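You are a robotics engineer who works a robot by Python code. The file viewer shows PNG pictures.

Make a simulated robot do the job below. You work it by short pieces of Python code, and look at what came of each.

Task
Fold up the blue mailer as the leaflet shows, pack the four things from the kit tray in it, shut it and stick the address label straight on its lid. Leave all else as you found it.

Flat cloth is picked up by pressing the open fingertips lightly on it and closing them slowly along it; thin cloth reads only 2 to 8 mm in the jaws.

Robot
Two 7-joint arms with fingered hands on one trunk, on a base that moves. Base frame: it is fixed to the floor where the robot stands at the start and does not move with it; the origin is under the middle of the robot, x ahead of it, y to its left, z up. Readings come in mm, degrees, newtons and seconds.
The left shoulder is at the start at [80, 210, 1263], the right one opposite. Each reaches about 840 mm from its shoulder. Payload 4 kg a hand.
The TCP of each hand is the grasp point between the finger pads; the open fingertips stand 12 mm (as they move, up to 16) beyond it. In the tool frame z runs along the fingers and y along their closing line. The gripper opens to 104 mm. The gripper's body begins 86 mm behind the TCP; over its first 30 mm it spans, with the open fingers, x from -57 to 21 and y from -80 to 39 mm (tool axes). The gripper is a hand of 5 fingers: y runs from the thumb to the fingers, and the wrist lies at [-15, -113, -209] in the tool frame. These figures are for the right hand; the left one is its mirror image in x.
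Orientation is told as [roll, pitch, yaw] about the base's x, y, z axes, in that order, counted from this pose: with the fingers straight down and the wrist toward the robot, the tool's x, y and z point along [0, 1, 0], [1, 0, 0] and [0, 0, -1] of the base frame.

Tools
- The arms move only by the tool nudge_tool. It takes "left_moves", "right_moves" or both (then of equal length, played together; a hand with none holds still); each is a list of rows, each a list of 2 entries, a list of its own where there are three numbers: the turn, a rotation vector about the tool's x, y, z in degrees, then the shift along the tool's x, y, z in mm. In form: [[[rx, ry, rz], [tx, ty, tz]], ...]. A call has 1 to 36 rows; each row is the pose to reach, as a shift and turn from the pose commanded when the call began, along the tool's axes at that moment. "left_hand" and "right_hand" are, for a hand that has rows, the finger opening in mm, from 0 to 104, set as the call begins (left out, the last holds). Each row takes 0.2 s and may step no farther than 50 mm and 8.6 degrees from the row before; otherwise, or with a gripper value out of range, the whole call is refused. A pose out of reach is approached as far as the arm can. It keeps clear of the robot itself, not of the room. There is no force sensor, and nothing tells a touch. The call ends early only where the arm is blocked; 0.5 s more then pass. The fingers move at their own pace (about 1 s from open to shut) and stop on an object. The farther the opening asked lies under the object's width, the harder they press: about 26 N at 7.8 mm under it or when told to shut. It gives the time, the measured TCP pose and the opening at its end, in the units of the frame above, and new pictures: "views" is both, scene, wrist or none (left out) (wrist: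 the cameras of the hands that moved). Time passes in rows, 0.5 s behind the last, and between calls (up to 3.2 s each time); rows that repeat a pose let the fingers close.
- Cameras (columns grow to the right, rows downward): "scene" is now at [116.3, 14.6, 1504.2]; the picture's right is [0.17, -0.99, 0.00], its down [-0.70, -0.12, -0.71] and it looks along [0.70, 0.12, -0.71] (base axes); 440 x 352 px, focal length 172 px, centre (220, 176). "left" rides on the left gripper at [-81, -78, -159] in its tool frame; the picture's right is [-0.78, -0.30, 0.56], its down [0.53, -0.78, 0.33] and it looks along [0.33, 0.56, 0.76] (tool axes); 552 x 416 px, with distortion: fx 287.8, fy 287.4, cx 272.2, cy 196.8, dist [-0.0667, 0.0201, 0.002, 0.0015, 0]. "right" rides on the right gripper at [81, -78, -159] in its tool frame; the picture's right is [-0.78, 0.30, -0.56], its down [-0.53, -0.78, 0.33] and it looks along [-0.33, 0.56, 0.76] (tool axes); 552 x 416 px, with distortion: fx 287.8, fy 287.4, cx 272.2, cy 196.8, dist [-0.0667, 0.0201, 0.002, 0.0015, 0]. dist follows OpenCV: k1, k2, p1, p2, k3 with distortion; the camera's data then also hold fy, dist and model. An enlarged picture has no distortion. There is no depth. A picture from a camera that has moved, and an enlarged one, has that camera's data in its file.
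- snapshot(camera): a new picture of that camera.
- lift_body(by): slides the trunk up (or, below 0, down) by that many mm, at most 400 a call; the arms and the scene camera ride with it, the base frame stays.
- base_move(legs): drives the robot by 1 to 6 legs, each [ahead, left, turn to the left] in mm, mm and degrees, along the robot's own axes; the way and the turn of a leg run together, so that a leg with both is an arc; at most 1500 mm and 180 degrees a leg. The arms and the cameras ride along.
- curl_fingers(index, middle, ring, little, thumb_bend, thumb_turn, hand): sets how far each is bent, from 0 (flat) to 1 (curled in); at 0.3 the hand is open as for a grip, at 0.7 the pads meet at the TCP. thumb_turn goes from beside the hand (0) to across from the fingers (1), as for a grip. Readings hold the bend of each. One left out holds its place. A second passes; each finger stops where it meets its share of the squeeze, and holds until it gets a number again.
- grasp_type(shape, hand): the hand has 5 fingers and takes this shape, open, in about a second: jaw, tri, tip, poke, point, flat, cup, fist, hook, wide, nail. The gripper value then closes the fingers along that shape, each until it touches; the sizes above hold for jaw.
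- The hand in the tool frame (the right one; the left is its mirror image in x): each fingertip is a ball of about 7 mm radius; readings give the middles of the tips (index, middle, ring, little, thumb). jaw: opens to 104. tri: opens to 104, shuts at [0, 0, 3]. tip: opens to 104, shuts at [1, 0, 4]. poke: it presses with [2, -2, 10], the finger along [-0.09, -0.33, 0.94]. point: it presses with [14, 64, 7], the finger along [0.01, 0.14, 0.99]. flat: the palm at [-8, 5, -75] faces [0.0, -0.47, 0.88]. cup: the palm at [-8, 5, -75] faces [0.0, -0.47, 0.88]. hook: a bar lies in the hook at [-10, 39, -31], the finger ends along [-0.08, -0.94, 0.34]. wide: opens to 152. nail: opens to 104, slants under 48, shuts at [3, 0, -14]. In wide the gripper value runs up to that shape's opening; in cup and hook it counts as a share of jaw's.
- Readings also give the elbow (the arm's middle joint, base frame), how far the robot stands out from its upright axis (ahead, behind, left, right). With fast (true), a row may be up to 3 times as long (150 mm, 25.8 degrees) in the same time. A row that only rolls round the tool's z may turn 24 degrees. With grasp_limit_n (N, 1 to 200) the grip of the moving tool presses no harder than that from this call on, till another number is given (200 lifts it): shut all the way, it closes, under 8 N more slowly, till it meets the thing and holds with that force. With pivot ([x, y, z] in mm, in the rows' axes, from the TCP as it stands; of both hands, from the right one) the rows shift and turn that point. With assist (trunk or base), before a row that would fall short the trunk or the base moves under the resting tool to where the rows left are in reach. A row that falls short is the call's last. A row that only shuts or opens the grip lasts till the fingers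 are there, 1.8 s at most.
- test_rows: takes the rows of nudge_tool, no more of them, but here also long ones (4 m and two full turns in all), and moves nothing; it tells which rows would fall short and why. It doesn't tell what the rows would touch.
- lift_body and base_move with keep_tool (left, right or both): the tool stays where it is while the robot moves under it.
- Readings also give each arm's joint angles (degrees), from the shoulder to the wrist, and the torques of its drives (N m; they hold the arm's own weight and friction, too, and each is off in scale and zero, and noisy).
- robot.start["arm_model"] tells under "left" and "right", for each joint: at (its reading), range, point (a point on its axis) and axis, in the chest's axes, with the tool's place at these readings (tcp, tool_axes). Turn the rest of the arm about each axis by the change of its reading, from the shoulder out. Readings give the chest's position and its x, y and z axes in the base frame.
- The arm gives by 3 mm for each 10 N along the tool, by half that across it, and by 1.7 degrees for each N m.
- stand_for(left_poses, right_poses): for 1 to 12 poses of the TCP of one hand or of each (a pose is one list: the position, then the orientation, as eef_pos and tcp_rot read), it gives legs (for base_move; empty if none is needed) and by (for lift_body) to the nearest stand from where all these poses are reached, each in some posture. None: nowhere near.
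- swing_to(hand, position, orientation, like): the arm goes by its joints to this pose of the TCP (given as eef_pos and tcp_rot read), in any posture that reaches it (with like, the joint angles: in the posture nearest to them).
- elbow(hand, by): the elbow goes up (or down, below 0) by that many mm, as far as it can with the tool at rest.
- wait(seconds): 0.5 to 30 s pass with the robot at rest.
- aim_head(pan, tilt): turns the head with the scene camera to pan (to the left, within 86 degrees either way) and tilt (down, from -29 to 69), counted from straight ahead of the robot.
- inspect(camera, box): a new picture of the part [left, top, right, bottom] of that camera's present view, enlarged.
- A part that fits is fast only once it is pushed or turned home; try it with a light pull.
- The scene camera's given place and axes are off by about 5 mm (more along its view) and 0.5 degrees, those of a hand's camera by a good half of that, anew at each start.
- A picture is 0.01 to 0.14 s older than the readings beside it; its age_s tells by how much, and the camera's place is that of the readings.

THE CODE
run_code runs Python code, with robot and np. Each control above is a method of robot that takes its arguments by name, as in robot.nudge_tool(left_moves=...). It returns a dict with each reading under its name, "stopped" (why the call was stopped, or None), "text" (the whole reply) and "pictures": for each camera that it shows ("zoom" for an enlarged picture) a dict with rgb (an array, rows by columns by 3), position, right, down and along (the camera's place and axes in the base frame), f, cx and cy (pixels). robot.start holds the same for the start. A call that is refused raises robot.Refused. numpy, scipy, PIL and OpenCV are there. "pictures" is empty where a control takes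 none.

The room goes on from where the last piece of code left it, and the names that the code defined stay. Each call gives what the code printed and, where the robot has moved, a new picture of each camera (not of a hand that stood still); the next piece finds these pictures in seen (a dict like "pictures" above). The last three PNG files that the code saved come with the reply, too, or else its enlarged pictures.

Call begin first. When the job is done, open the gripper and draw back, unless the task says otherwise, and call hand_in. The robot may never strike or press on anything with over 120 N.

Request:
begin()

```text
The code runs in /workdir/runs/start0.
clock: 0.0
left_eef_pos: [442.2, 218.5, 1054.3]
left_tcp_rot: [0.0, 0.1, 0.0]
left_grip_width: 103.7
left_shape: jaw
left_bend: [0.3, 0.3, 0.3, 0.3, 0.3, 0.97]
left_fingertips: [[-6.2, 57.4, 2.3], [11.3, 58.9, 4.2], [28.2, 59.9, -0.2], [43.6, 56.9, -19.2], [0.0, -58.5, 1.8]]
left_joint angles: [9.5, 28.7, -4.7, 123.9, 5.5, -115.3, -0.5]
left_joint torques: [0.32, 5.88, 0.91, 4.63, 0.2, 0.89, 0.24]
left_elbow: [204.5, 230.9, 990.6]
right_eef_pos: [452.5, -119.6, 1061.8]
right_tcp_rot: [0.0, 0.1, -0.1]
right_grip_width: 103.7
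right_shape: jaw
right_bend: [0.3, 0.3, 0.3, 0.3, 0.3, 0.97]
right_fingertips: [[6.7, 57.4, 2.4], [-10.6, 59.1, 3.6], [-26.9, 58.4, 0.6], [-42.8, 56.6, -19.4], [-0.2, -59.3, 2.4]]
right_joint angles: [-19.8, 32.2, 4.4, 119.7, -12.7, -115.1, 6.1]
right_joint torques: [0.72, 9.57, -0.98, 5.06, -0.05, 0.91, 0.11]
right_elbow: [214.3, -158.1, 996.1]
trunk travel left (down, up): [-638.0, 202.0]
robot x, y, heading: [0.8, 0.1, -0.2]
stands out: [528.0, 270.0, 285.0, 292.0]
chest position: [2.3, 0.2, 1264.0]
chest axes: [[1.0, 0.0, -0.0023], [0.0, 1.0, -0.0003], [0.0023, 0.0003, 1.0]]
head pan, tilt: [9.7, 44.7]
at 0 s; pictures: scene, right, left
```

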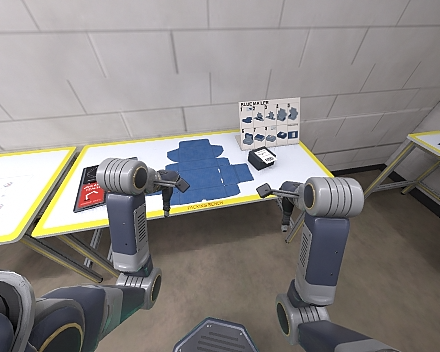

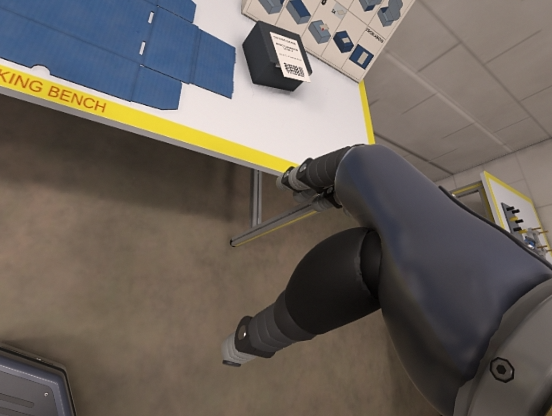

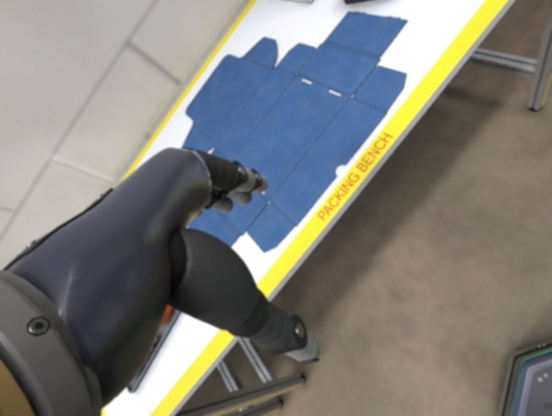

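```python
r=robot.inspect(camera="scene", box=[230,90,310,155])
from PIL import Image
Image.fromarray(r['pictures']['zoom']['rgb']).save('a.png')
print(r['text'])
r=robot.inspect(camera="scene", box=[140,120,290,225])
Image.fromarray(r['pictures']['zoom']['rgb']).save('b.png')
r=robot.inspect(camera="scene", box=[60,145,150,220])
Image.fromarray(r['pictures']['zoom']['rgb']).save('c.png')
print(robot.start.keys())
print(robot.start['arm_model'])
```

```text
5.41 times; it has an f, cx and cy of its own
dict_keys(['stopped', 'text', 'clock', 'left_eef_pos', 'left_tcp_rot', 'left_grip_width', 'left_shape', 'left_bend', 'left_fingertips', 'left_joint angles', 'left_joint torques', 'left_elbow', 'right_eef_pos', 'right_tcp_rot', 'right_grip_width', 'right_shape', 'right_bend', 'right_fingertips', 'right_joint angles', 'right_joint torques', 'right_elbow', 'trunk travel left (down, up)', 'robot x, y, heading', 'stands out', 'chest position', 'chest axes', 'head pan, tilt', 'pictures', 'arm_model'])
{'left': {'at': [9.46, 28.67, -4.69, 123.9, 5.54, -115.35, -0.54], 'range': [[-107.0, 107.0], [-66.0, 124.0], [-147.0, 147.0], [2.0, 147.0], [-164.0, 164.0], [-115.0, 115.0], [-172.0, 172.0]], 'point': [[77.0, 209.5, 70.3], [77.1, 209.6, 0.3], [119.9, 216.7, -78.5], [202.2, 232.0, -272.1], [228.8, 230.8, -177.8], [322.9, 232.4, 3.2], [365.2, 232.5, -52.5]], 'axis': [[-0.0023, -0.0003, 1.0], [0.1643, -0.9864, 0.0], [-0.4752, -0.0791, 0.8763], [0.0931, -0.9949, -0.0394], [-0.4611, -0.008, -0.8873], [0.0075, -1.0, 0.0052], [-0.6045, -0.0004, 0.7966]], 'slides': [False, False, False, False, False, False, False], 'tcp': [437.1, 217.5, -205.6], 'tool_axes': [[0.0, 1.0, 0.0005], [1.0, 0.0, 0.0033], [0.0033, 0.0005, -1.0]]}, 'right': {'at': [-19.83, 32.22, 4.4, 119.72, -12.72, -115.09, 6.12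], 'range': [[-107.0, 107.0], [-66.0, 124.0], [-147.0, 147.0], [2.0, 147.0], [-164.0, 164.0], [-115.0, 115.0], [-172.0, 172.0]], 'point': [[77.0, -210.5, 70.2], [77.1, -210.4, 0.2], [122.5, -194.1, -75.8], [211.8, -160.4, -263.9], [239.2, -156.4, -169.8], [333.3, -136.9, 10.1], [375.6, -136.8, -45.6]], 'axis': [[0.0023, 0.0003, -1.0], [0.3393, -0.9407, 0.0004], [0.5035, 0.1812, -0.8448], [0.2773, -0.9599, -0.0406], [0.461, 0.0959, 0.8822], [0.0849, -0.9943, 0.0637], [0.6045, 0.0006, -0.7966]], 'slides': [False, False, False, False, False, False, False], 'tcp': [447.5, -121.7, -198.7], 'tool_axes': [[0.0, 1.0, 0.0007], [1.0, 0.0, 0.0034], [0.0034, 0.0007, -1.0]]}}
at 0 s; pictures: a.png, b.png, c.png
```

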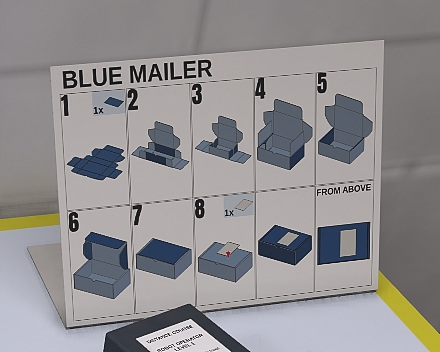

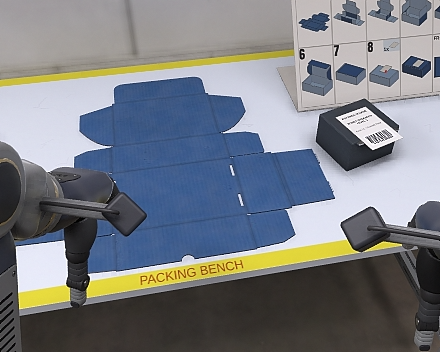

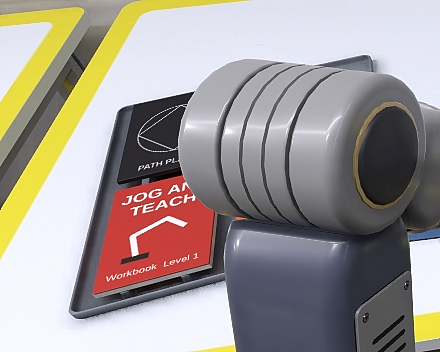

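```python
import cv2
def zoom(cam, box, name, scale=2):
    r=robot.inspect(camera=cam, box=box)
    p=r['pictures']['zoom']
    im=Image.fromarray(p['rgb'])
    im=im.resize((im.width*scale, im.height*scale), Image.LANCZOS)
    im.save(name)
    return p
p=zoom('scene',[238,100,272,128],'a.png')
print(p['f'],p['rgb'].shape)
p=zoom('scene',[268,98,302,126],'b.png')
p=zoom('scene',[238,122,302,152],'c.png')
```

```text
2166.7 (352, 440, 3)
at 0 s; pictures: a.png, b.png, c.png
```

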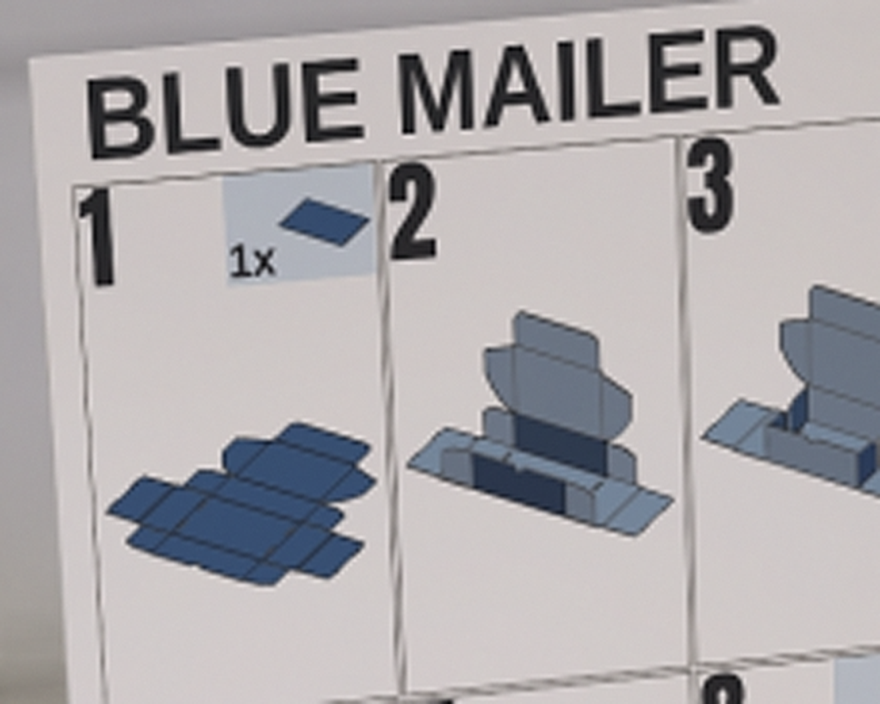

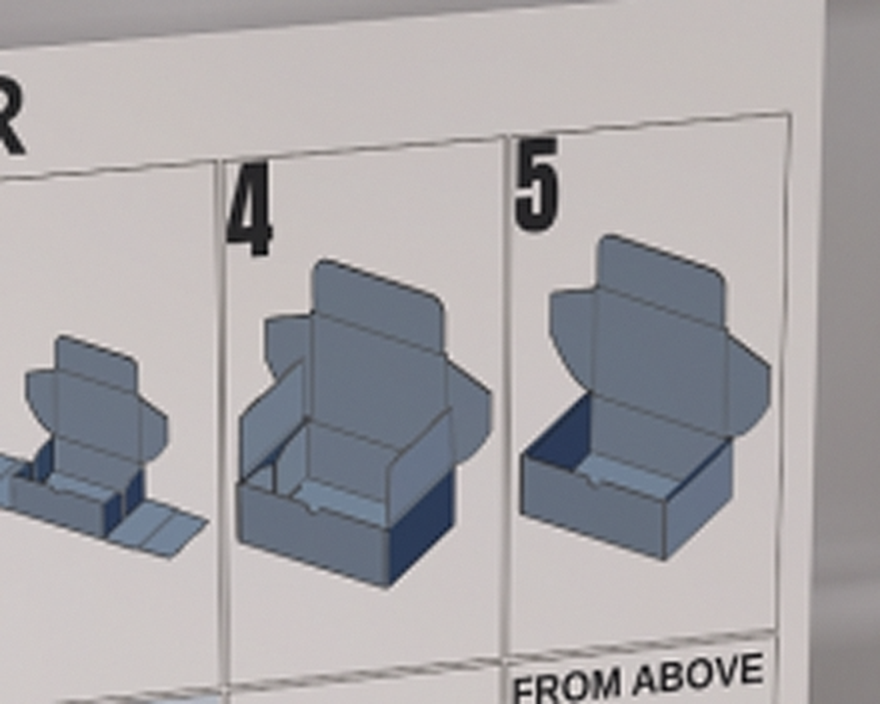

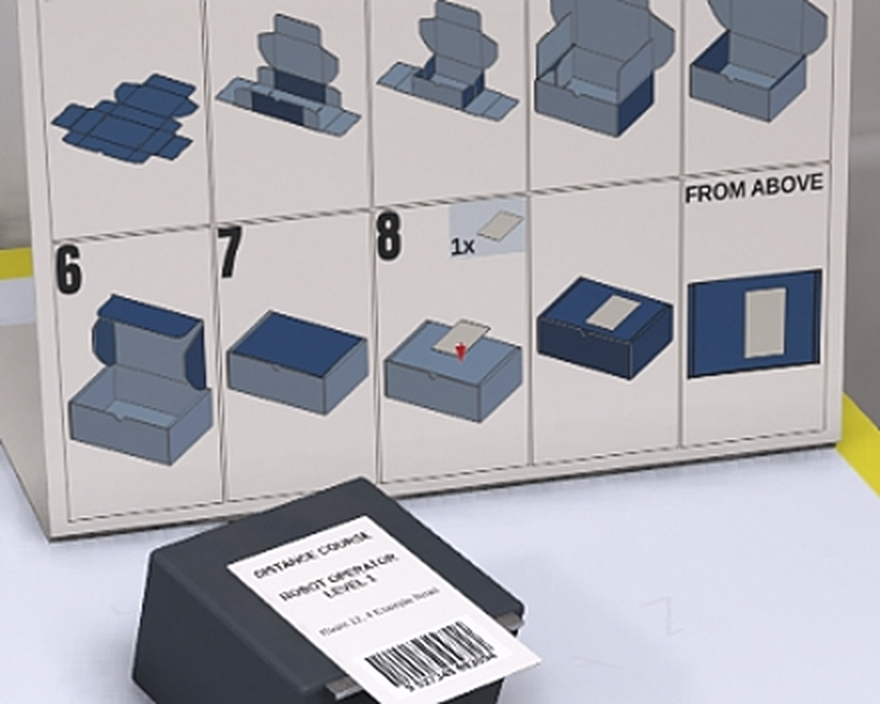

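```python
from scipy.spatial.transform import Rotation as Rot
R0=np.array([[0,1,0],[1,0,0],[0,0,-1.]]).T
def rpy2R(rpy): return Rot.from_euler('xyz',rpy,degrees=True).as_matrix()@R0
def R2rpy(R): return Rot.from_matrix(R@R0.T).as_euler('xyz',degrees=True)
P=robot.start['pictures']
for k in P: print(k,{a:b for a,b in P[k].items() if a!='rgb'})
def camK(p):
    K=np.array([[p['f'],0,p['cx']],[0,p.get('fy',p['f']),p['cy']],[0,0,1.]])
    d=np.array(p.get('dist',[0,0,0,0,0]),float)
    Rc=np.array([p['right'],p['down'],p['along']],float)
    return K,d,Rc,np.array(p['position'],float)
def ray(p,u,v):
    K,d,Rc,c=camK(p)
    n=cv2.undistortPoints(np.array([[[u,v]]],float),K,d)[0,0]
    r=Rc.T@np.array([n[0],n[1],1.]); return c,r/np.linalg.norm(r)
def onz(p,u,v,z):
    c,r=ray(p,u,v); return c+r*(z-c[2])/r[2]
def proj(p,X):
    K,d,Rc,c=camK(p)
    X=np.atleast_2d(np.array(X,float)); Y=(X-c)@Rc.T
    x=Y[:,0]/Y[:,2]; y=Y[:,1]/Y[:,2]; r2=x*x+y*y
    k=1+d[0]*r2+d[1]*r2*r2+d[4]*r2**3
    xd=x*k+2*d[2]*x*y+d[3]*(r2+2*x*x); yd=y*k+d[2]*(r2+2*y*y)+2*d[3]*x*y
    o=np.stack([K[0,0]*xd+K[0,2],K[1,1]*yd+K[1,2]],1)
    o[Y[:,2]<=0]=-1e4
    return o
def tri(obs):
    A=np.zeros((3,3));b=np.zeros(3);rs=[]
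    for p,u,v in obs:
        c,r=ray(p,u,v);M=np.eye(3)-np.outer(r,r);A+=M;b+=M@c;rs.append((c,M))
    X=np.linalg.solve(A,b)
    return X,[round(float(np.linalg.norm(M@(X-c))),1) for c,M in rs]
np.set_printoptions(precision=1,suppress=True,linewidth=150)
print(tri([(P['scene'],204.5,200),(P['right'],38,68),(P['left'],340,169)]))
print(tri([(P['scene'],254,180),(P['right'],232,98),(P['left'],407,21)]))
```

```text
scene {'position': array([ 116.3,   14.6, 1504.2]), 'right': array([ 0.1683, -0.9857,  0.    ]), 'down': array([-0.6955, -0.1187, -0.7087]), 'along': array([ 0.6986,  0.1193, -0.7055]), 'f': 172.4, 'cx': 220.0, 'cy': 176.0, 'age_s': 0.038}
right {'position': array([ 374. ,  -39.1, 1220.2]), 'right': array([ 0.2952, -0.7773,  0.5555]), 'down': array([-0.7774, -0.5334, -0.3334]), 'along': array([ 0.5554, -0.3335, -0.7618]), 'f': 287.8, 'cx': 272.2, 'cy': 196.8, 'fy': 287.4, 'dist': array([-0.0667,  0.0201,  0.002 ,  0.0015,  0.    ]), 'model': 'radial', 'age_s': 0.027}
left {'position': array([ 364.1,  137.9, 1214.2]), 'right': array([-0.2972, -0.7768, -0.5552]), 'down': array([-0.7771,  0.5346, -0.3321]), 'along': array([ 0.5548,  0.3327, -0.7626]), 'f': 287.8, 'cx': 272.2, 'cy': 196.8, 'fy': 287.4, 'dist': array([-0.0667,  0.0201,  0.002 ,  0.0015,  0.    ]), 'model': 'radial', 'age_s': 0.024}
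(array([627.4, 182.7, 808.1]), [3.3, 2.3, 1.1])
(array([832.3, -61.7, 789.5]), [5.5, 5.3, 1.1])
at 0 s; pictures: none, as the robot has not moved
```

```python
def ortho(p,z,xr,yr,s=1.0,grid=50,T=None):
    # image: up=+x, left=+y ; T: optional function local->base
    xs=np.arange(xr[1],xr[0],-1/s); ys=np.arange(yr[1],yr[0],-1/s)
    XX,YY=np.meshgrid(xs,ys,indexing='ij')
    pts=np.stack([XX.ravel(),YY.ravel(),np.full(XX.size,z)],1)
    if T is not None: pts=T(pts)
    uv=proj(p,pts).astype(np.float32)
    im=cv2.remap(np.ascontiguousarray(p['rgb']),uv[:,0].reshape(XX.shape)-0.0,uv[:,1].reshape(XX.shape)-0.0,cv2.INTER_CUBIC)
    if grid:
        ov=im.copy()
        for x in np.arange(np.ceil(xr[0]/grid)*grid,xr[1],grid):
            r=int(round((xr[1]-x)*s)); cv2.line(ov,(0,r),(im.shape[1],r),(255,0,0),1); cv2.putText(im,str(int(x)),(2,r-2),0,0.4,(255,0,0),1);cv2.putText(ov,str(int(x)),(2,r-2),0,0.4,(255,0,0),1)
        for y in np.arange(np.ceil(yr[0]/grid)*grid,yr[1],grid):
            c=int(round((yr[1]-y)*s)); cv2.line(ov,(c,0),(c,im.shape[0]),(255,0,0),1); cv2.putText(im,str(int(y)),(c+2,12),0,0.4,(255,0,0),1);cv2.putText(ov,str(int(y)),(c+2,12),0,0.4,(255,0,0),1)
        im=cv2.addWeighted(ov,0.3,im,0.7,0)
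    return im
def save(im,n): Image.fromarray(im).save(n)
save(ortho(P['scene'],800,(400,1400),(-500,900),0.8,100),'a.png')
save(ortho(P['left'],800,(400,1400),(-500,900),0.8,100),'b.png')
```

```text
at 0 s; pictures: a.png, b.png
```

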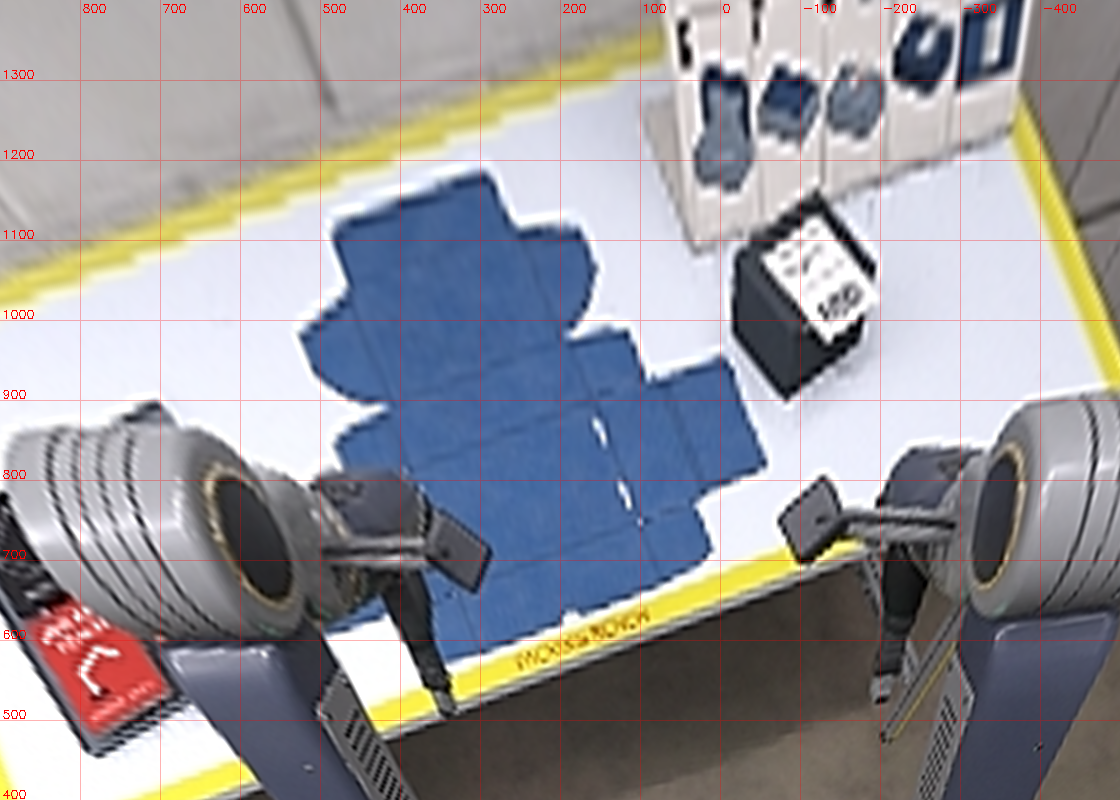

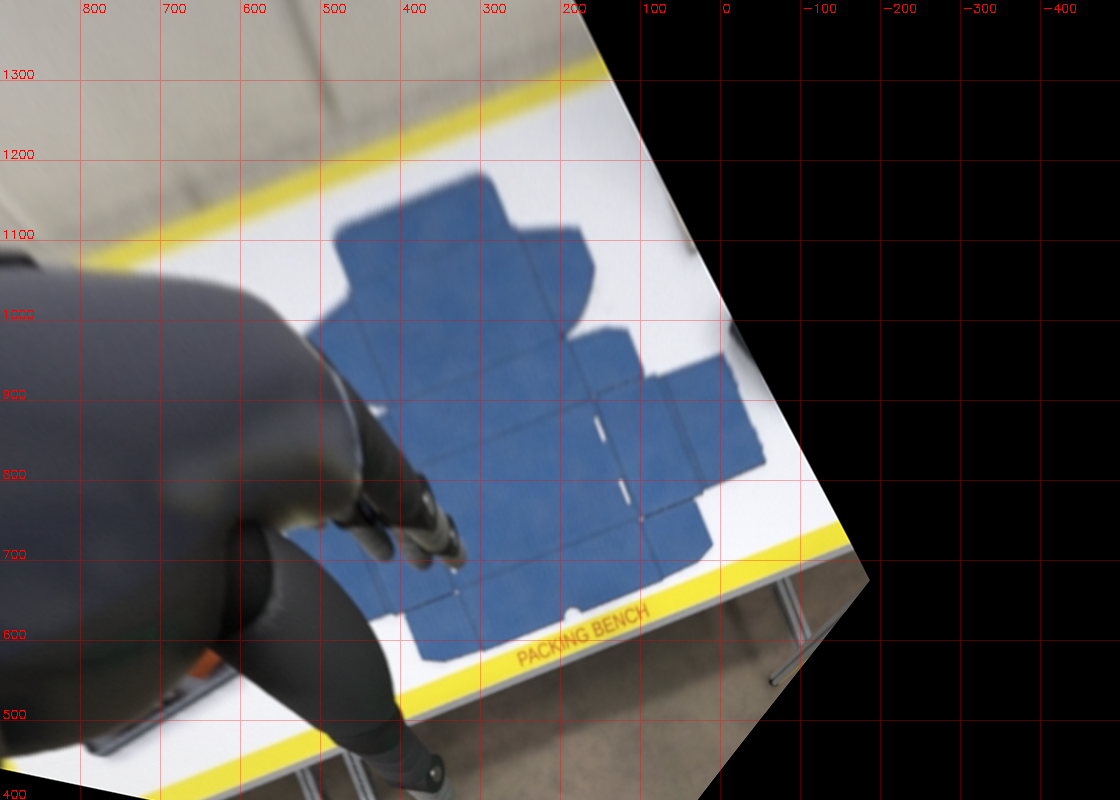

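```python
r=robot.aim_head(pan=20,tilt=60)
print(r['text'])
p=r['pictures']['scene']
save(cv2.resize(p['rgb'],None,fx=2.5,fy=2.5,interpolation=cv2.INTER_CUBIC),'a.png')
p=zoom('right',[200,120,400,270],'b.png',scale=2)
```

```text
clock: 1.2
left_eef_pos: [442.3, 218.7, 1054.6]
left_tcp_rot: [0.0, 0.1, 0.0]
left_grip_width: 103.7
left_shape: jaw
left_bend: [0.3, 0.3, 0.3, 0.3, 0.3, 0.97]
left_fingertips: [[-6.2, 57.4, 2.3], [11.3, 58.9, 4.2], [28.2, 59.9, -0.2], [43.6, 56.9, -19.2], [0.0, -58.5, 1.8]]
left_joint angles: [9.5, 28.8, -4.7, 123.8, 5.6, -115.5, -0.5]
left_joint torques: [0.13, 5.75, 0.96, 4.63, 0.21, 0.87, 0.24]
left_elbow: [207.0, 232.1, 988.2]
right_eef_pos: [452.7, -119.4, 1061.7]
right_tcp_rot: [0.0, 0.1, -0.1]
right_grip_width: 103.7
right_shape: jaw
right_bend: [0.3, 0.3, 0.3, 0.3, 0.3, 0.97]
right_fingertips: [[6.7, 57.4, 2.4], [-10.6, 59.1, 3.6], [-26.9, 58.4, 0.6], [-42.8, 56.6, -19.4], [-0.2, -59.3, 2.4]]
right_joint angles: [-19.8, 32.3, 4.4, 119.6, -12.7, -115.1, 6.1]
right_joint torques: [0.63, 9.43, -0.91, 4.74, -0.04, 0.87, 0.1]
right_elbow: [214.3, -158.1, 996.1]
trunk travel left (down, up): [-638.0, 202.0]
robot x, y, heading: [0.8, 0.1, -0.2]
stands out: [529.0, 270.0, 285.0, 292.0]
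chest position: [2.2, 0.2, 1264.0]
chest axes: [[1.0, 0.0, -0.0023], [0.0, 1.0, -0.0003], [0.0023, 0.0003, 1.0]]
head pan, tilt: [20.1, 60.1]
at 1 s; pictures: scene, a.png, b.png
```

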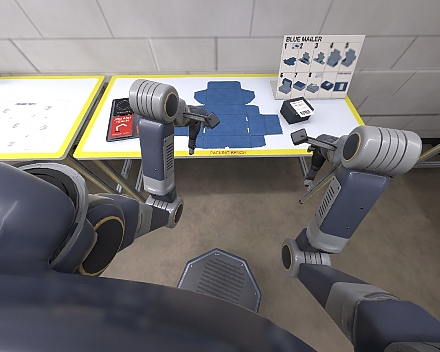

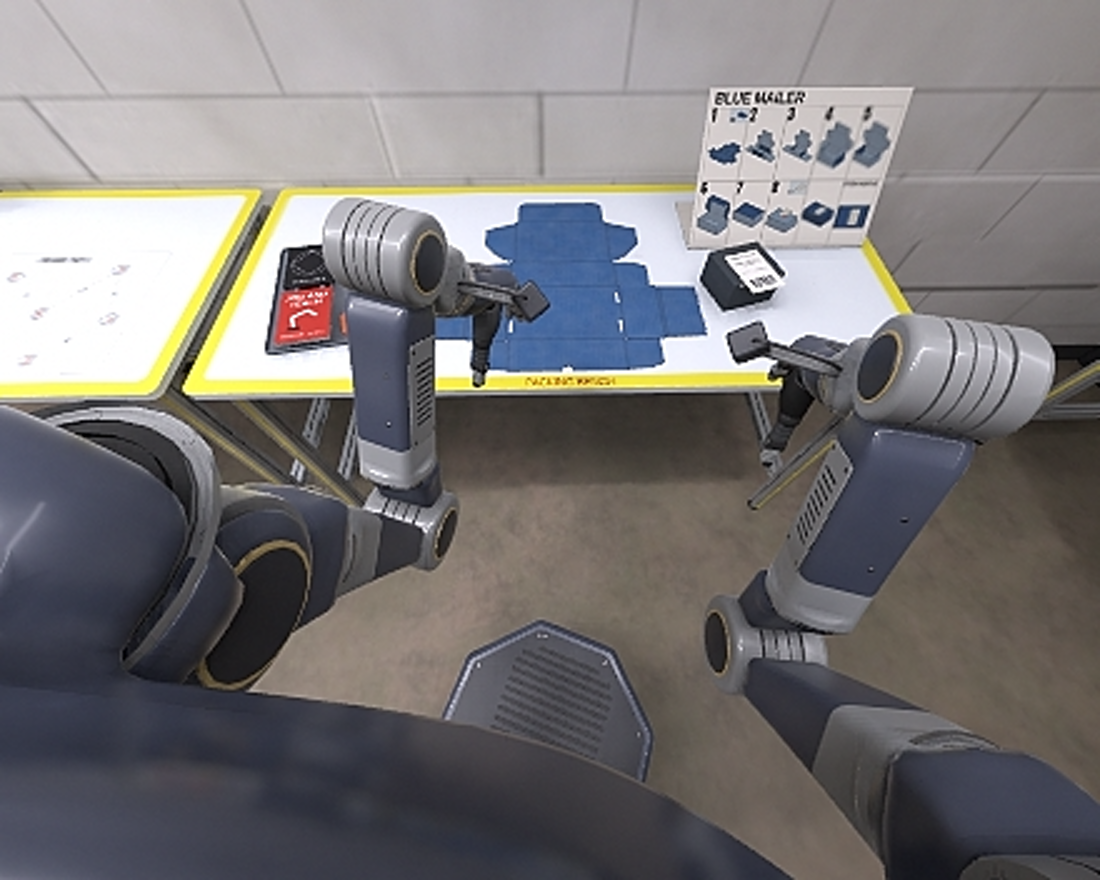

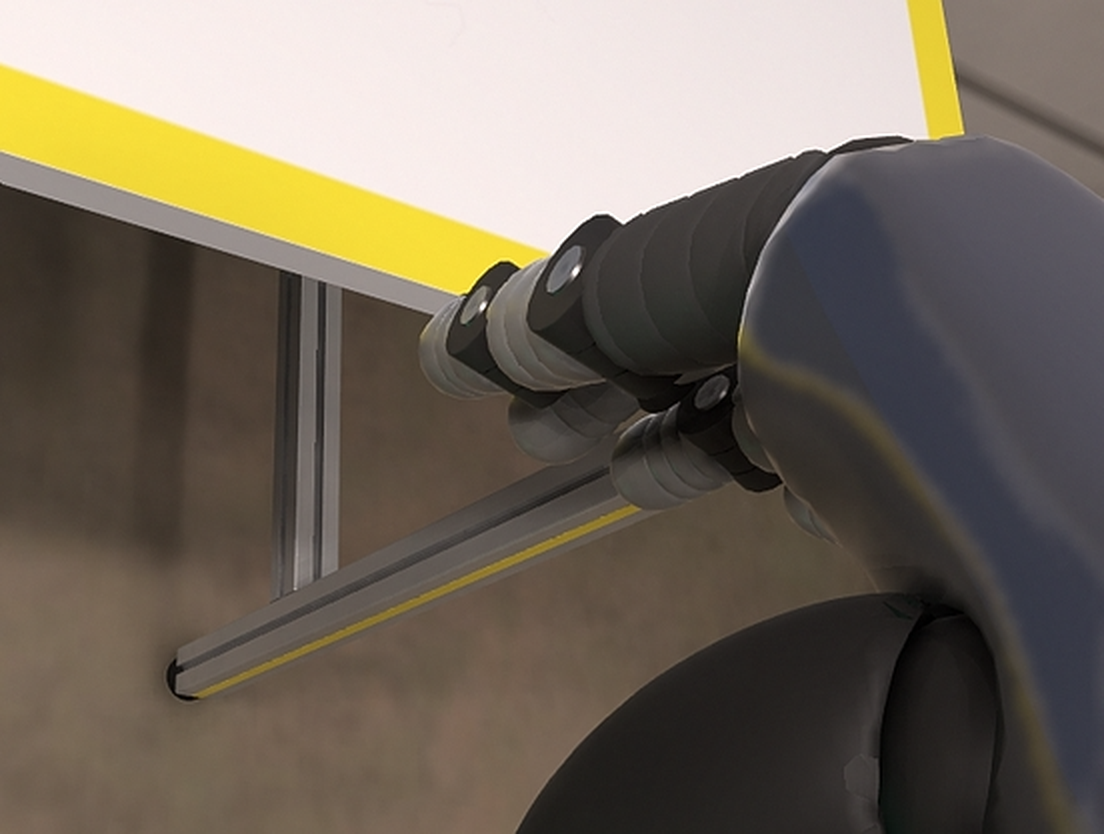

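```python
TH=np.radians(21.2); Rw=Rot.from_euler('z',TH).as_matrix(); Ow=np.array([588.4,167,800.])
def W2B(p): return np.array(p,float)@Rw.T+Ow
def B2W(p): return (np.array(p,float)-Ow)@Rw
last={}; cmd={}
def upd(r):
    for k,v in r.items():
        if k not in('pictures','text'): last[k]=v
    return r
def meas(h): return B2W(last[h+'_eef_pos']), Rw.T@rpy2R(last[h+'_tcp_rot'])
def sync(*hs):
    for h in (hs or ('left','right')): cmd[h]=meas(h)
upd(r); sync()
def RW(roll=0,pitch=0,yaw=0): return rpy2R([roll,pitch,yaw])
def tips(h):
    p,R=meas(h); return p+np.array(last[h+'_fingertips'])@R.T
def st(*hs):
    for h in (hs or ('left','right')):
        p,R=meas(h); print(h,'pos',p,'rpy',R2rpy(R),'err',p-cmd[h][0],'w',last[h+'_grip_width'],'q',np.round(last[h+'_joint angles']),'elb',B2W(last[h+'_elbow']))
def interp(a,b,n):
    rv=Rot.from_matrix(a[1].T@b[1]).as_rotvec()
    return [(a[0]+(b[0]-a[0])*i/n, a[1]@Rot.from_rotvec(rv*i/n).as_matrix()) for i in range(1,n+1)]
def nsteps(a,b,v,w):
    return max(1,int(np.ceil(max(np.linalg.norm(b[0]-a[0])/v,np.degrees(Rot.from_matrix(a[1].T@b[1]).magnitude())/w)-1e-9)))
def rows_of(h,poses):
    p0,Rr=cmd[h]
    return [[np.degrees(Rot.from_matrix(Rr.T@R).as_rotvec()).tolist(),(Rr.T@(p-p0)).tolist()] for p,R in poses]
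def play(L=None,R=None,lh=None,rh=None,views='none',**kw):
    n=len(L or R); i=0; r=None
    while i<n:
        j=min(n,i+36); a={}
        if L: a['left_moves']=rows_of('left',L[i:j])
        if R: a['right_moves']=rows_of('right',R[i:j])
        if i==0:
            if lh is not None: a['left_hand']=lh
            if rh is not None: a['right_hand']=rh
        r=upd(robot.nudge_tool(views=views if j==n else 'none',**a,**kw))
        if r['stopped']:
            print('STOPPED:',r['stopped']); sync(*([ 'left'] if L else [])+(['right'] if R else [])); return r
        if L: cmd['left']=L[j-1]
        if R: cmd['right']=R[j-1]
        i=j
    return r
def norm_wp(h,wps):
    out=[];cur=cmd[h]
    for w in wps:
        if w is None: out.append(cur); continue
        if isinstance(w,tuple) and len(w)==2: p,R=w
        else: p,R=w,None
        p=cur[0] if p is None else np.array(p,float); R=cur[1] if R is None else R
        cur=(p,R); out.append(cur)
    return out
def plan(L=None,R=None,v=40,w=8):
    Lw=norm_wp('left',L) if L else None; Rr=norm_wp('right',R) if R else None
    n=len(Lw or Rr); Lo=[];Ro=[]; a=cmd['left']; b=cmd['right']
    for i in range(n):
        k=max(nsteps(a,Lw[i],v,w) if Lw else 1, nsteps(b,Rr[i],v,w) if Rr else 1)
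        if Lw: Lo+=interp(a,Lw[i],k); a=Lw[i]
        if Rr: Ro+=interp(b,Rr[i],k); b=Rr[i]
    return Lo or None,Ro or None
def go(L=None,R=None,v=40,w=8,**kw):
    Lo,Ro=plan(L,R,v,w); return play(Lo,Ro,**kw)
def test(L=None,R=None):
    a={}
    if L: a['left_moves']=rows_of('left',norm_wp('left',L))
    if R: a['right_moves']=rows_of('right',norm_wp('right',R))
    r=robot.test_rows(**a); print(r['text']); return r
Rl=cmd['left'][1]
r=go(L=[(B2W([440,330,1070]),None)],R=[(B2W([440,-330,1070]),None)])
st()
r=upd(robot.base_move(legs=[[0,0,21.4]])); print(last['robot x, y, heading'],r['stopped'])
def base_to(x,y,hd=0,**kw):
    X=W2B([x,y,0]); bx,by,bh=last['robot x, y, heading']; c,s=np.cos(np.radians(bh)),np.sin(np.radians(bh))
    d=X[:2]-[bx,by]; dh=np.degrees(TH)+hd-bh
    legs=[[float(c*d[0]+s*d[1]),float(-s*d[0]+c*d[1]),0]]
    if abs(dh)>1: legs.append([0,0,float(dh)])
    r=upd(robot.base_move(legs=legs,**kw)); sync()
    bx,by,bh=last['robot x, y, heading']; print('base',B2W([bx,by,800])[:2],bh-np.degrees(TH),r['stopped']); return r
base_to(-270,0)
r=upd(robot.aim_head(pan=0,tilt=55)); st()
```

```text
left pos [-80.5 204.3 270.7] rpy [ -0.    0.1 -21.2] err [-1.  -1.3  0.7] w 103.7 q [  38.   36.  -11.  117.   25. -116.   -9.] elb [-304.8  274.3  204.8]
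right pos [-319.7 -411.7  272.1] rpy [  0.    0.1 -21.3] err [-1.6 -2.   2.1] w 103.7 q [ -17.   56.   59.  117.  -25. -116.  -58.] elb [-367.6 -169.9  286.1]
[0.2, -2.3, 21.2] None
base [-270.8    3.3] -0.30000000000000426 None
left pos [167.2 333.3 270. ] rpy [0.  0.1 0.1] err [-1.2  1.   0.3] w 103.7 q [  38.   36.  -11.  117.   25. -116.   -9.] elb [-69.8 313.8 205.2]
right pos [ 169.6 -327.4  270.5] rpy [0.  0.1 0.1] err [-0.3 -0.2 -0.9] w 103.7 q [ -17.   56.   59.  117.  -25. -116.  -58.] elb [  36.  -118.5  285.5]
at 9 s; pictures: scene, right, left
```

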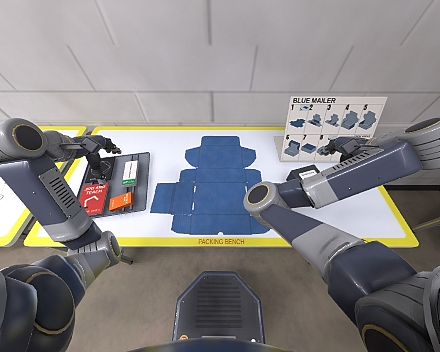

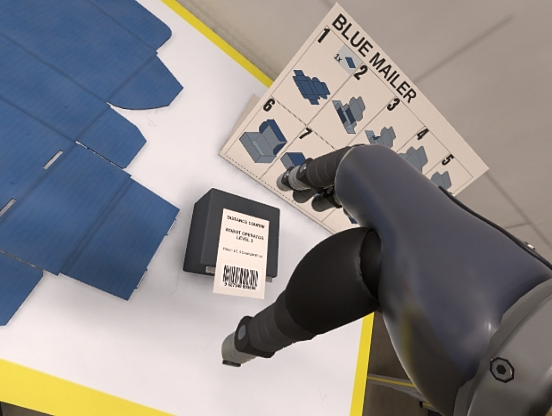

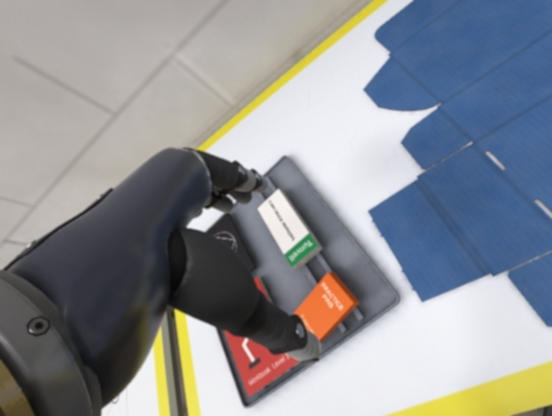

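```python
S0=dict(seen)
p=zoom('right',[215,0,430,165],'a.png',2)
p=zoom('right',[0,60,220,330],'b.png',2)
ptray=zoom('scene',[70,140,160,220],'c.png',2)
```

```text
at 9 s; pictures: a.png, b.png, c.png
```

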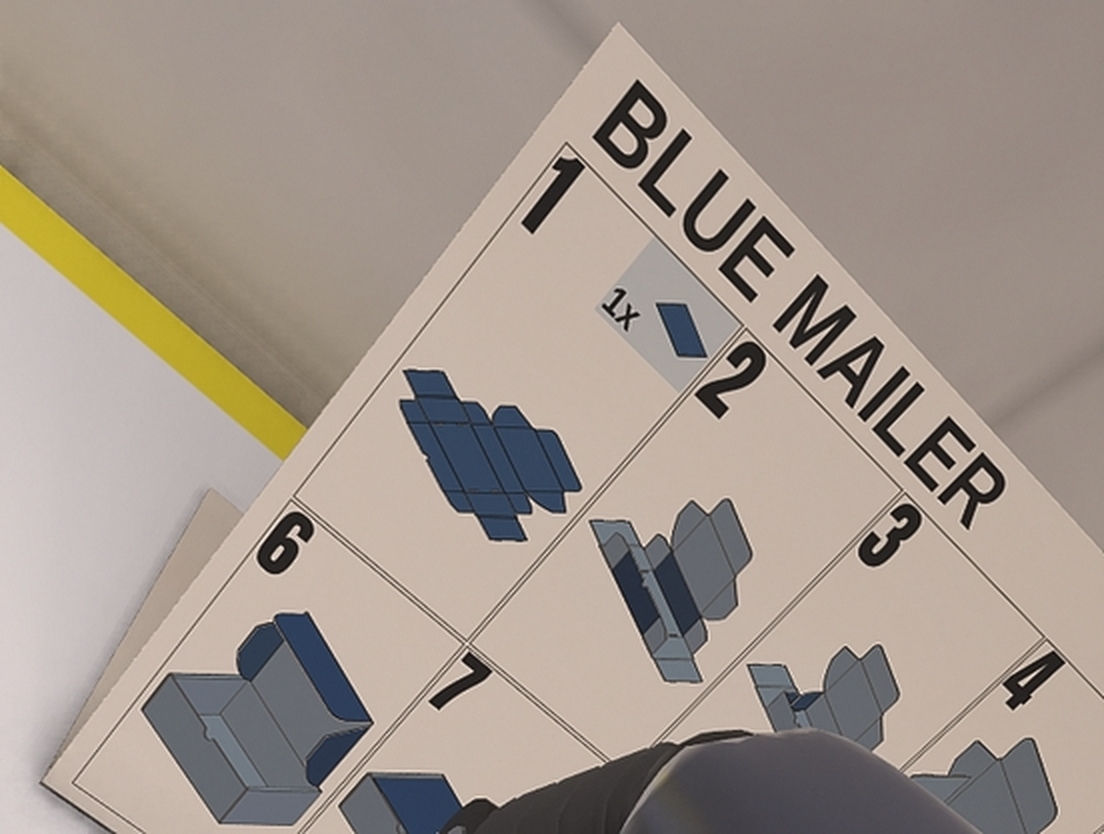

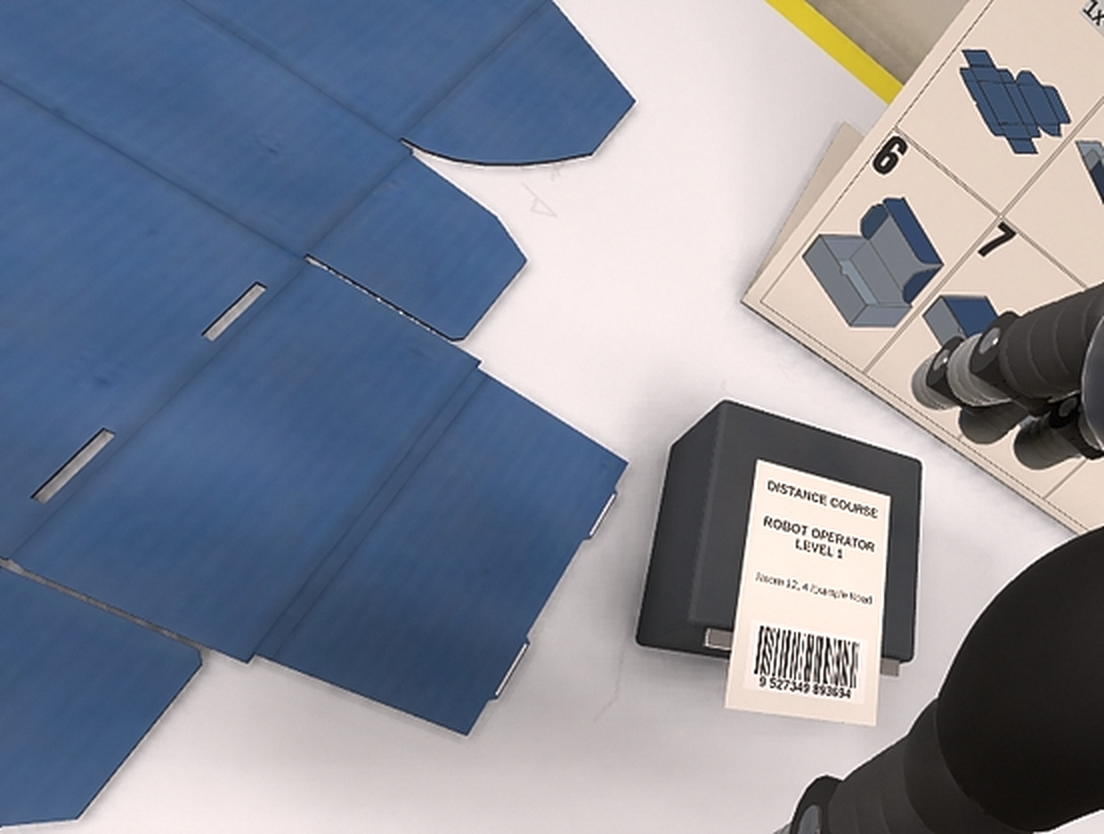

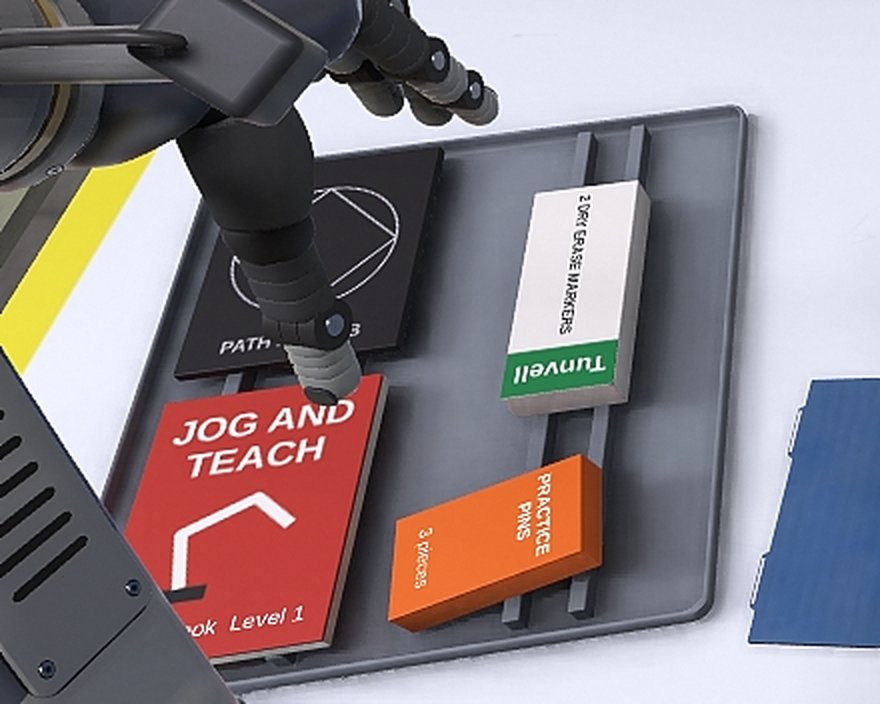

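```python
AM=robot.start['arm_model']
def _rot(ax,a):
    x,y,z=ax; c,s=np.cos(a),np.sin(a); C=1-c
    return np.array([[c+x*x*C,x*y*C-z*s,x*z*C+y*s],[y*x*C+z*s,c+y*y*C,y*z*C-x*s],[z*x*C-y*s,z*y*C+x*s,c+z*z*C]])
AMn={h:dict(at=np.array(AM[h]['at']),pt=np.array(AM[h]['point']),ax=np.array(AM[h]['axis'])/np.linalg.norm(AM[h]['axis'],axis=1)[:,None],tcp=np.array(AM[h]['tcp']),R=Rot.from_matrix(np.array(AM[h]['tool_axes']).T).as_matrix(),rg=np.array(AM[h]['range'])) for h in AM}
def fk_chest(h,q):
    m=AMn[h]; R=np.eye(3); t=np.zeros(3); pts=[];axs=[]
    for i in range(7):
        p=R@m['pt'][i]+t; a=R@m['ax'][i]; pts.append(p); axs.append(a)
        Q=_rot(a,np.radians(q[i]-m['at'][i])); R=Q@R; t=Q@(t-p)+p
    return R@m['tcp']+t,R@m['R'],np.array(pts),np.array(axs)
def chestW():
    return B2W(last['chest position']),Rw.T@np.array(last['chest axes']).T
def fk(h,q,ch=None):
    c,Rc=ch or chestW(); p,R,pts,axs=fk_chest(h,q)
    return c+Rc@p,Rc@R,c+pts@Rc.T,axs@Rc.T
def ik(h,p,R,q0,ch=None,margin=3,it=60):
    ch=ch or chestW(); q=np.array(q0,float); rg=AMn[h]['rg']; lo=rg[:,0]+margin; hi=rg[:,1]-margin; q=np.clip(q,lo,hi)
    for _ in range(it):
        pp,RR,pts,axs=fk(h,q,ch)
        e=np.r_[(np.array(p)-pp)/300,Rot.from_matrix(R@RR.T).as_rotvec()]
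        if np.linalg.norm(e)<1e-3: return q,True
        J=np.vstack([np.cross(axs,pp-pts).T/300,axs.T]); free=np.ones(7,bool)
        for k in range(3):
            Jf=J*free; dq=Jf.T@np.linalg.solve(Jf@Jf.T+1e-3*np.eye(6),e)
            bad=((q<=lo)&(dq<0))|((q>=hi)&(dq>0))
            if not bad.any(): break
            free&=~bad
        dq=np.degrees(dq); dq*=min(1,20/np.abs(dq).max()); q=np.clip(q+dq,lo,hi)
    return q,False
def ik_all(h,p,R,n=40,ch=None,show=True,seed=0):
    rng=np.random.default_rng(seed); rg=AMn[h]['rg']; out=[]
    for i in range(n):
        q0=last[h+'_joint angles'] if i==0 else rng.uniform(rg[:,0],rg[:,1])
        q,ok=ik(h,p,R,q0,ch)
        if ok and all(np.abs(q-o[0]).max()>15 for o in out):
            pts=fk(h,q,ch)[2]; out.append((q,pts[3],pts[5],np.min(np.minimum(q-rg[:,0],rg[:,1]-q))))
    out.sort(key=lambda o:-o[3])
    if show:
        for o in out[:8]: print(np.round(o[0]),'elb',np.round(o[1]),'wr',np.round(o[2]),'mg',round(o[3]))
        if not out: print('no ik')
    return out
for h in ('left','right'):
    p,R,pts,axs=fk(h,last[h+'_joint angles']); print(p-meas(h)[0],R2rpy(R),pts[[1,3,5]])
def swing(h,p,R,like=None):
    a=dict(hand=h,position=W2B(p).tolist(),orientation=R2rpy(Rw@R).tolist())
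    if like is not None: a['like']=[float(x) for x in like]
    r=upd(robot.swing_to(**a))
    if r['stopped']: print('STOPPED',r['stopped']); sync(h)
    else: cmd[h]=(np.array(p,float),R)
    return r
ik_all('right',[170,-330,250],RW(0,-20,0))
```

```text
[-1.1 -2.2  1.9] [-0.   0.1  0. ] [[-190.6  212.2  462.7]
 [ -67.3  312.7  207.7]
 [  52.9  346.1  481.2]]
[-2.7 -3.1  2.5] [0. 0. 0.] [[-190.  -207.7  462.8]
 [  35.8 -119.1  285.2]
 [  53.4 -345.5  482.1]]
code8:30: RuntimeWarning: divide by zero encountered in scalar divide
  dq=np.degrees(dq); dq*=min(1,20/np.abs(dq).max()); q=np.clip(q+dq,lo,hi)
[ 35.  13.   3. 127.  30. -89. -23.] elb [-149. -235.  166.] wr [  -8. -345.  408.] mg 20
[ 65.  15. -30. 127.  34. -85. -17.] elb [-173. -267.  169.] wr [  -8. -345.  408.] mg 20
[ -6.  19.  49. 127.  23. -95. -34.] elb [-108. -183.  175.] wr [  -8. -345.  408.] mg 20
[ 91.  25. -62. 127.  39. -78.  -7.] elb [-210. -324.  186.] wr [  -8. -345.  408.] mg 16
[ -29.   66.   94.  127.  -10. -101.  -83.] elb [ 39. -56. 342.] wr [  -8. -345.  408.] mg 14
[  28.   13.   10.  126. -151.   90.  155.] elb [-144. -228.  166.] wr [  -8. -345.  408.] mg 13
[ -29.   46.   83.  127.    4. -102.  -63.] elb [-13. -88. 251.] wr [  -8. -345.  408.] mg 13
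[  -0.   17.   42.  126. -155.   94.  148.] elb [-117. -194.  172.] wr [  -8. -345.  408.] mg 9
at 9 s; pictures: none, as the robot has not moved
```

```python
swing('right',[170,-330,250],RW(0,-20,0),like=[35,13,3,127,30,-89,-23])
swing('left',[170,330,250],RW(0,-20,0),like=[35,13,3,127,-30,-89,23])
st()
pz=robot.inspect(camera='scene',box=[145,125,295,245])['pictures']['zoom']
def orthoW(p,z,xr,yr,s=1.0,grid=50): return ortho(p,z,xr,yr,s,grid,T=W2B)
save(orthoW(pz,2,(-20,640),(-330,330),1.6),'a.png')
pr=robot.snapshot(camera='right')['pictures']['right']
pl=robot.snapshot(camera='left')['pictures']['left']
save(orthoW(pr,2,(-20,640),(-330,330),1.6),'b.png')
save(orthoW(pl,2,(-20,640),(-330,330),1.6),'c.png')
```

```text
left pos [170.9 329.2 250.3] rpy [ -0.2 -20.1   0.2] err [ 0.9 -0.8  0.3] w 103.7 q [ -31.   51.   87.  128.    0. -102.  -68.] elb [ -2.4  74.9 274.8]
right pos [ 170.4 -329.8  249.8] rpy [ -0.1 -20.   -0.2] err [ 0.4  0.2 -0.2] w 103.7 q [ -29.   52.   87.  127.   -0. -102.  -70.] elb [  5.9 -76.5 276.9]
at 14 s; pictures: scene, right, left, a.png, b.png, c.png
```

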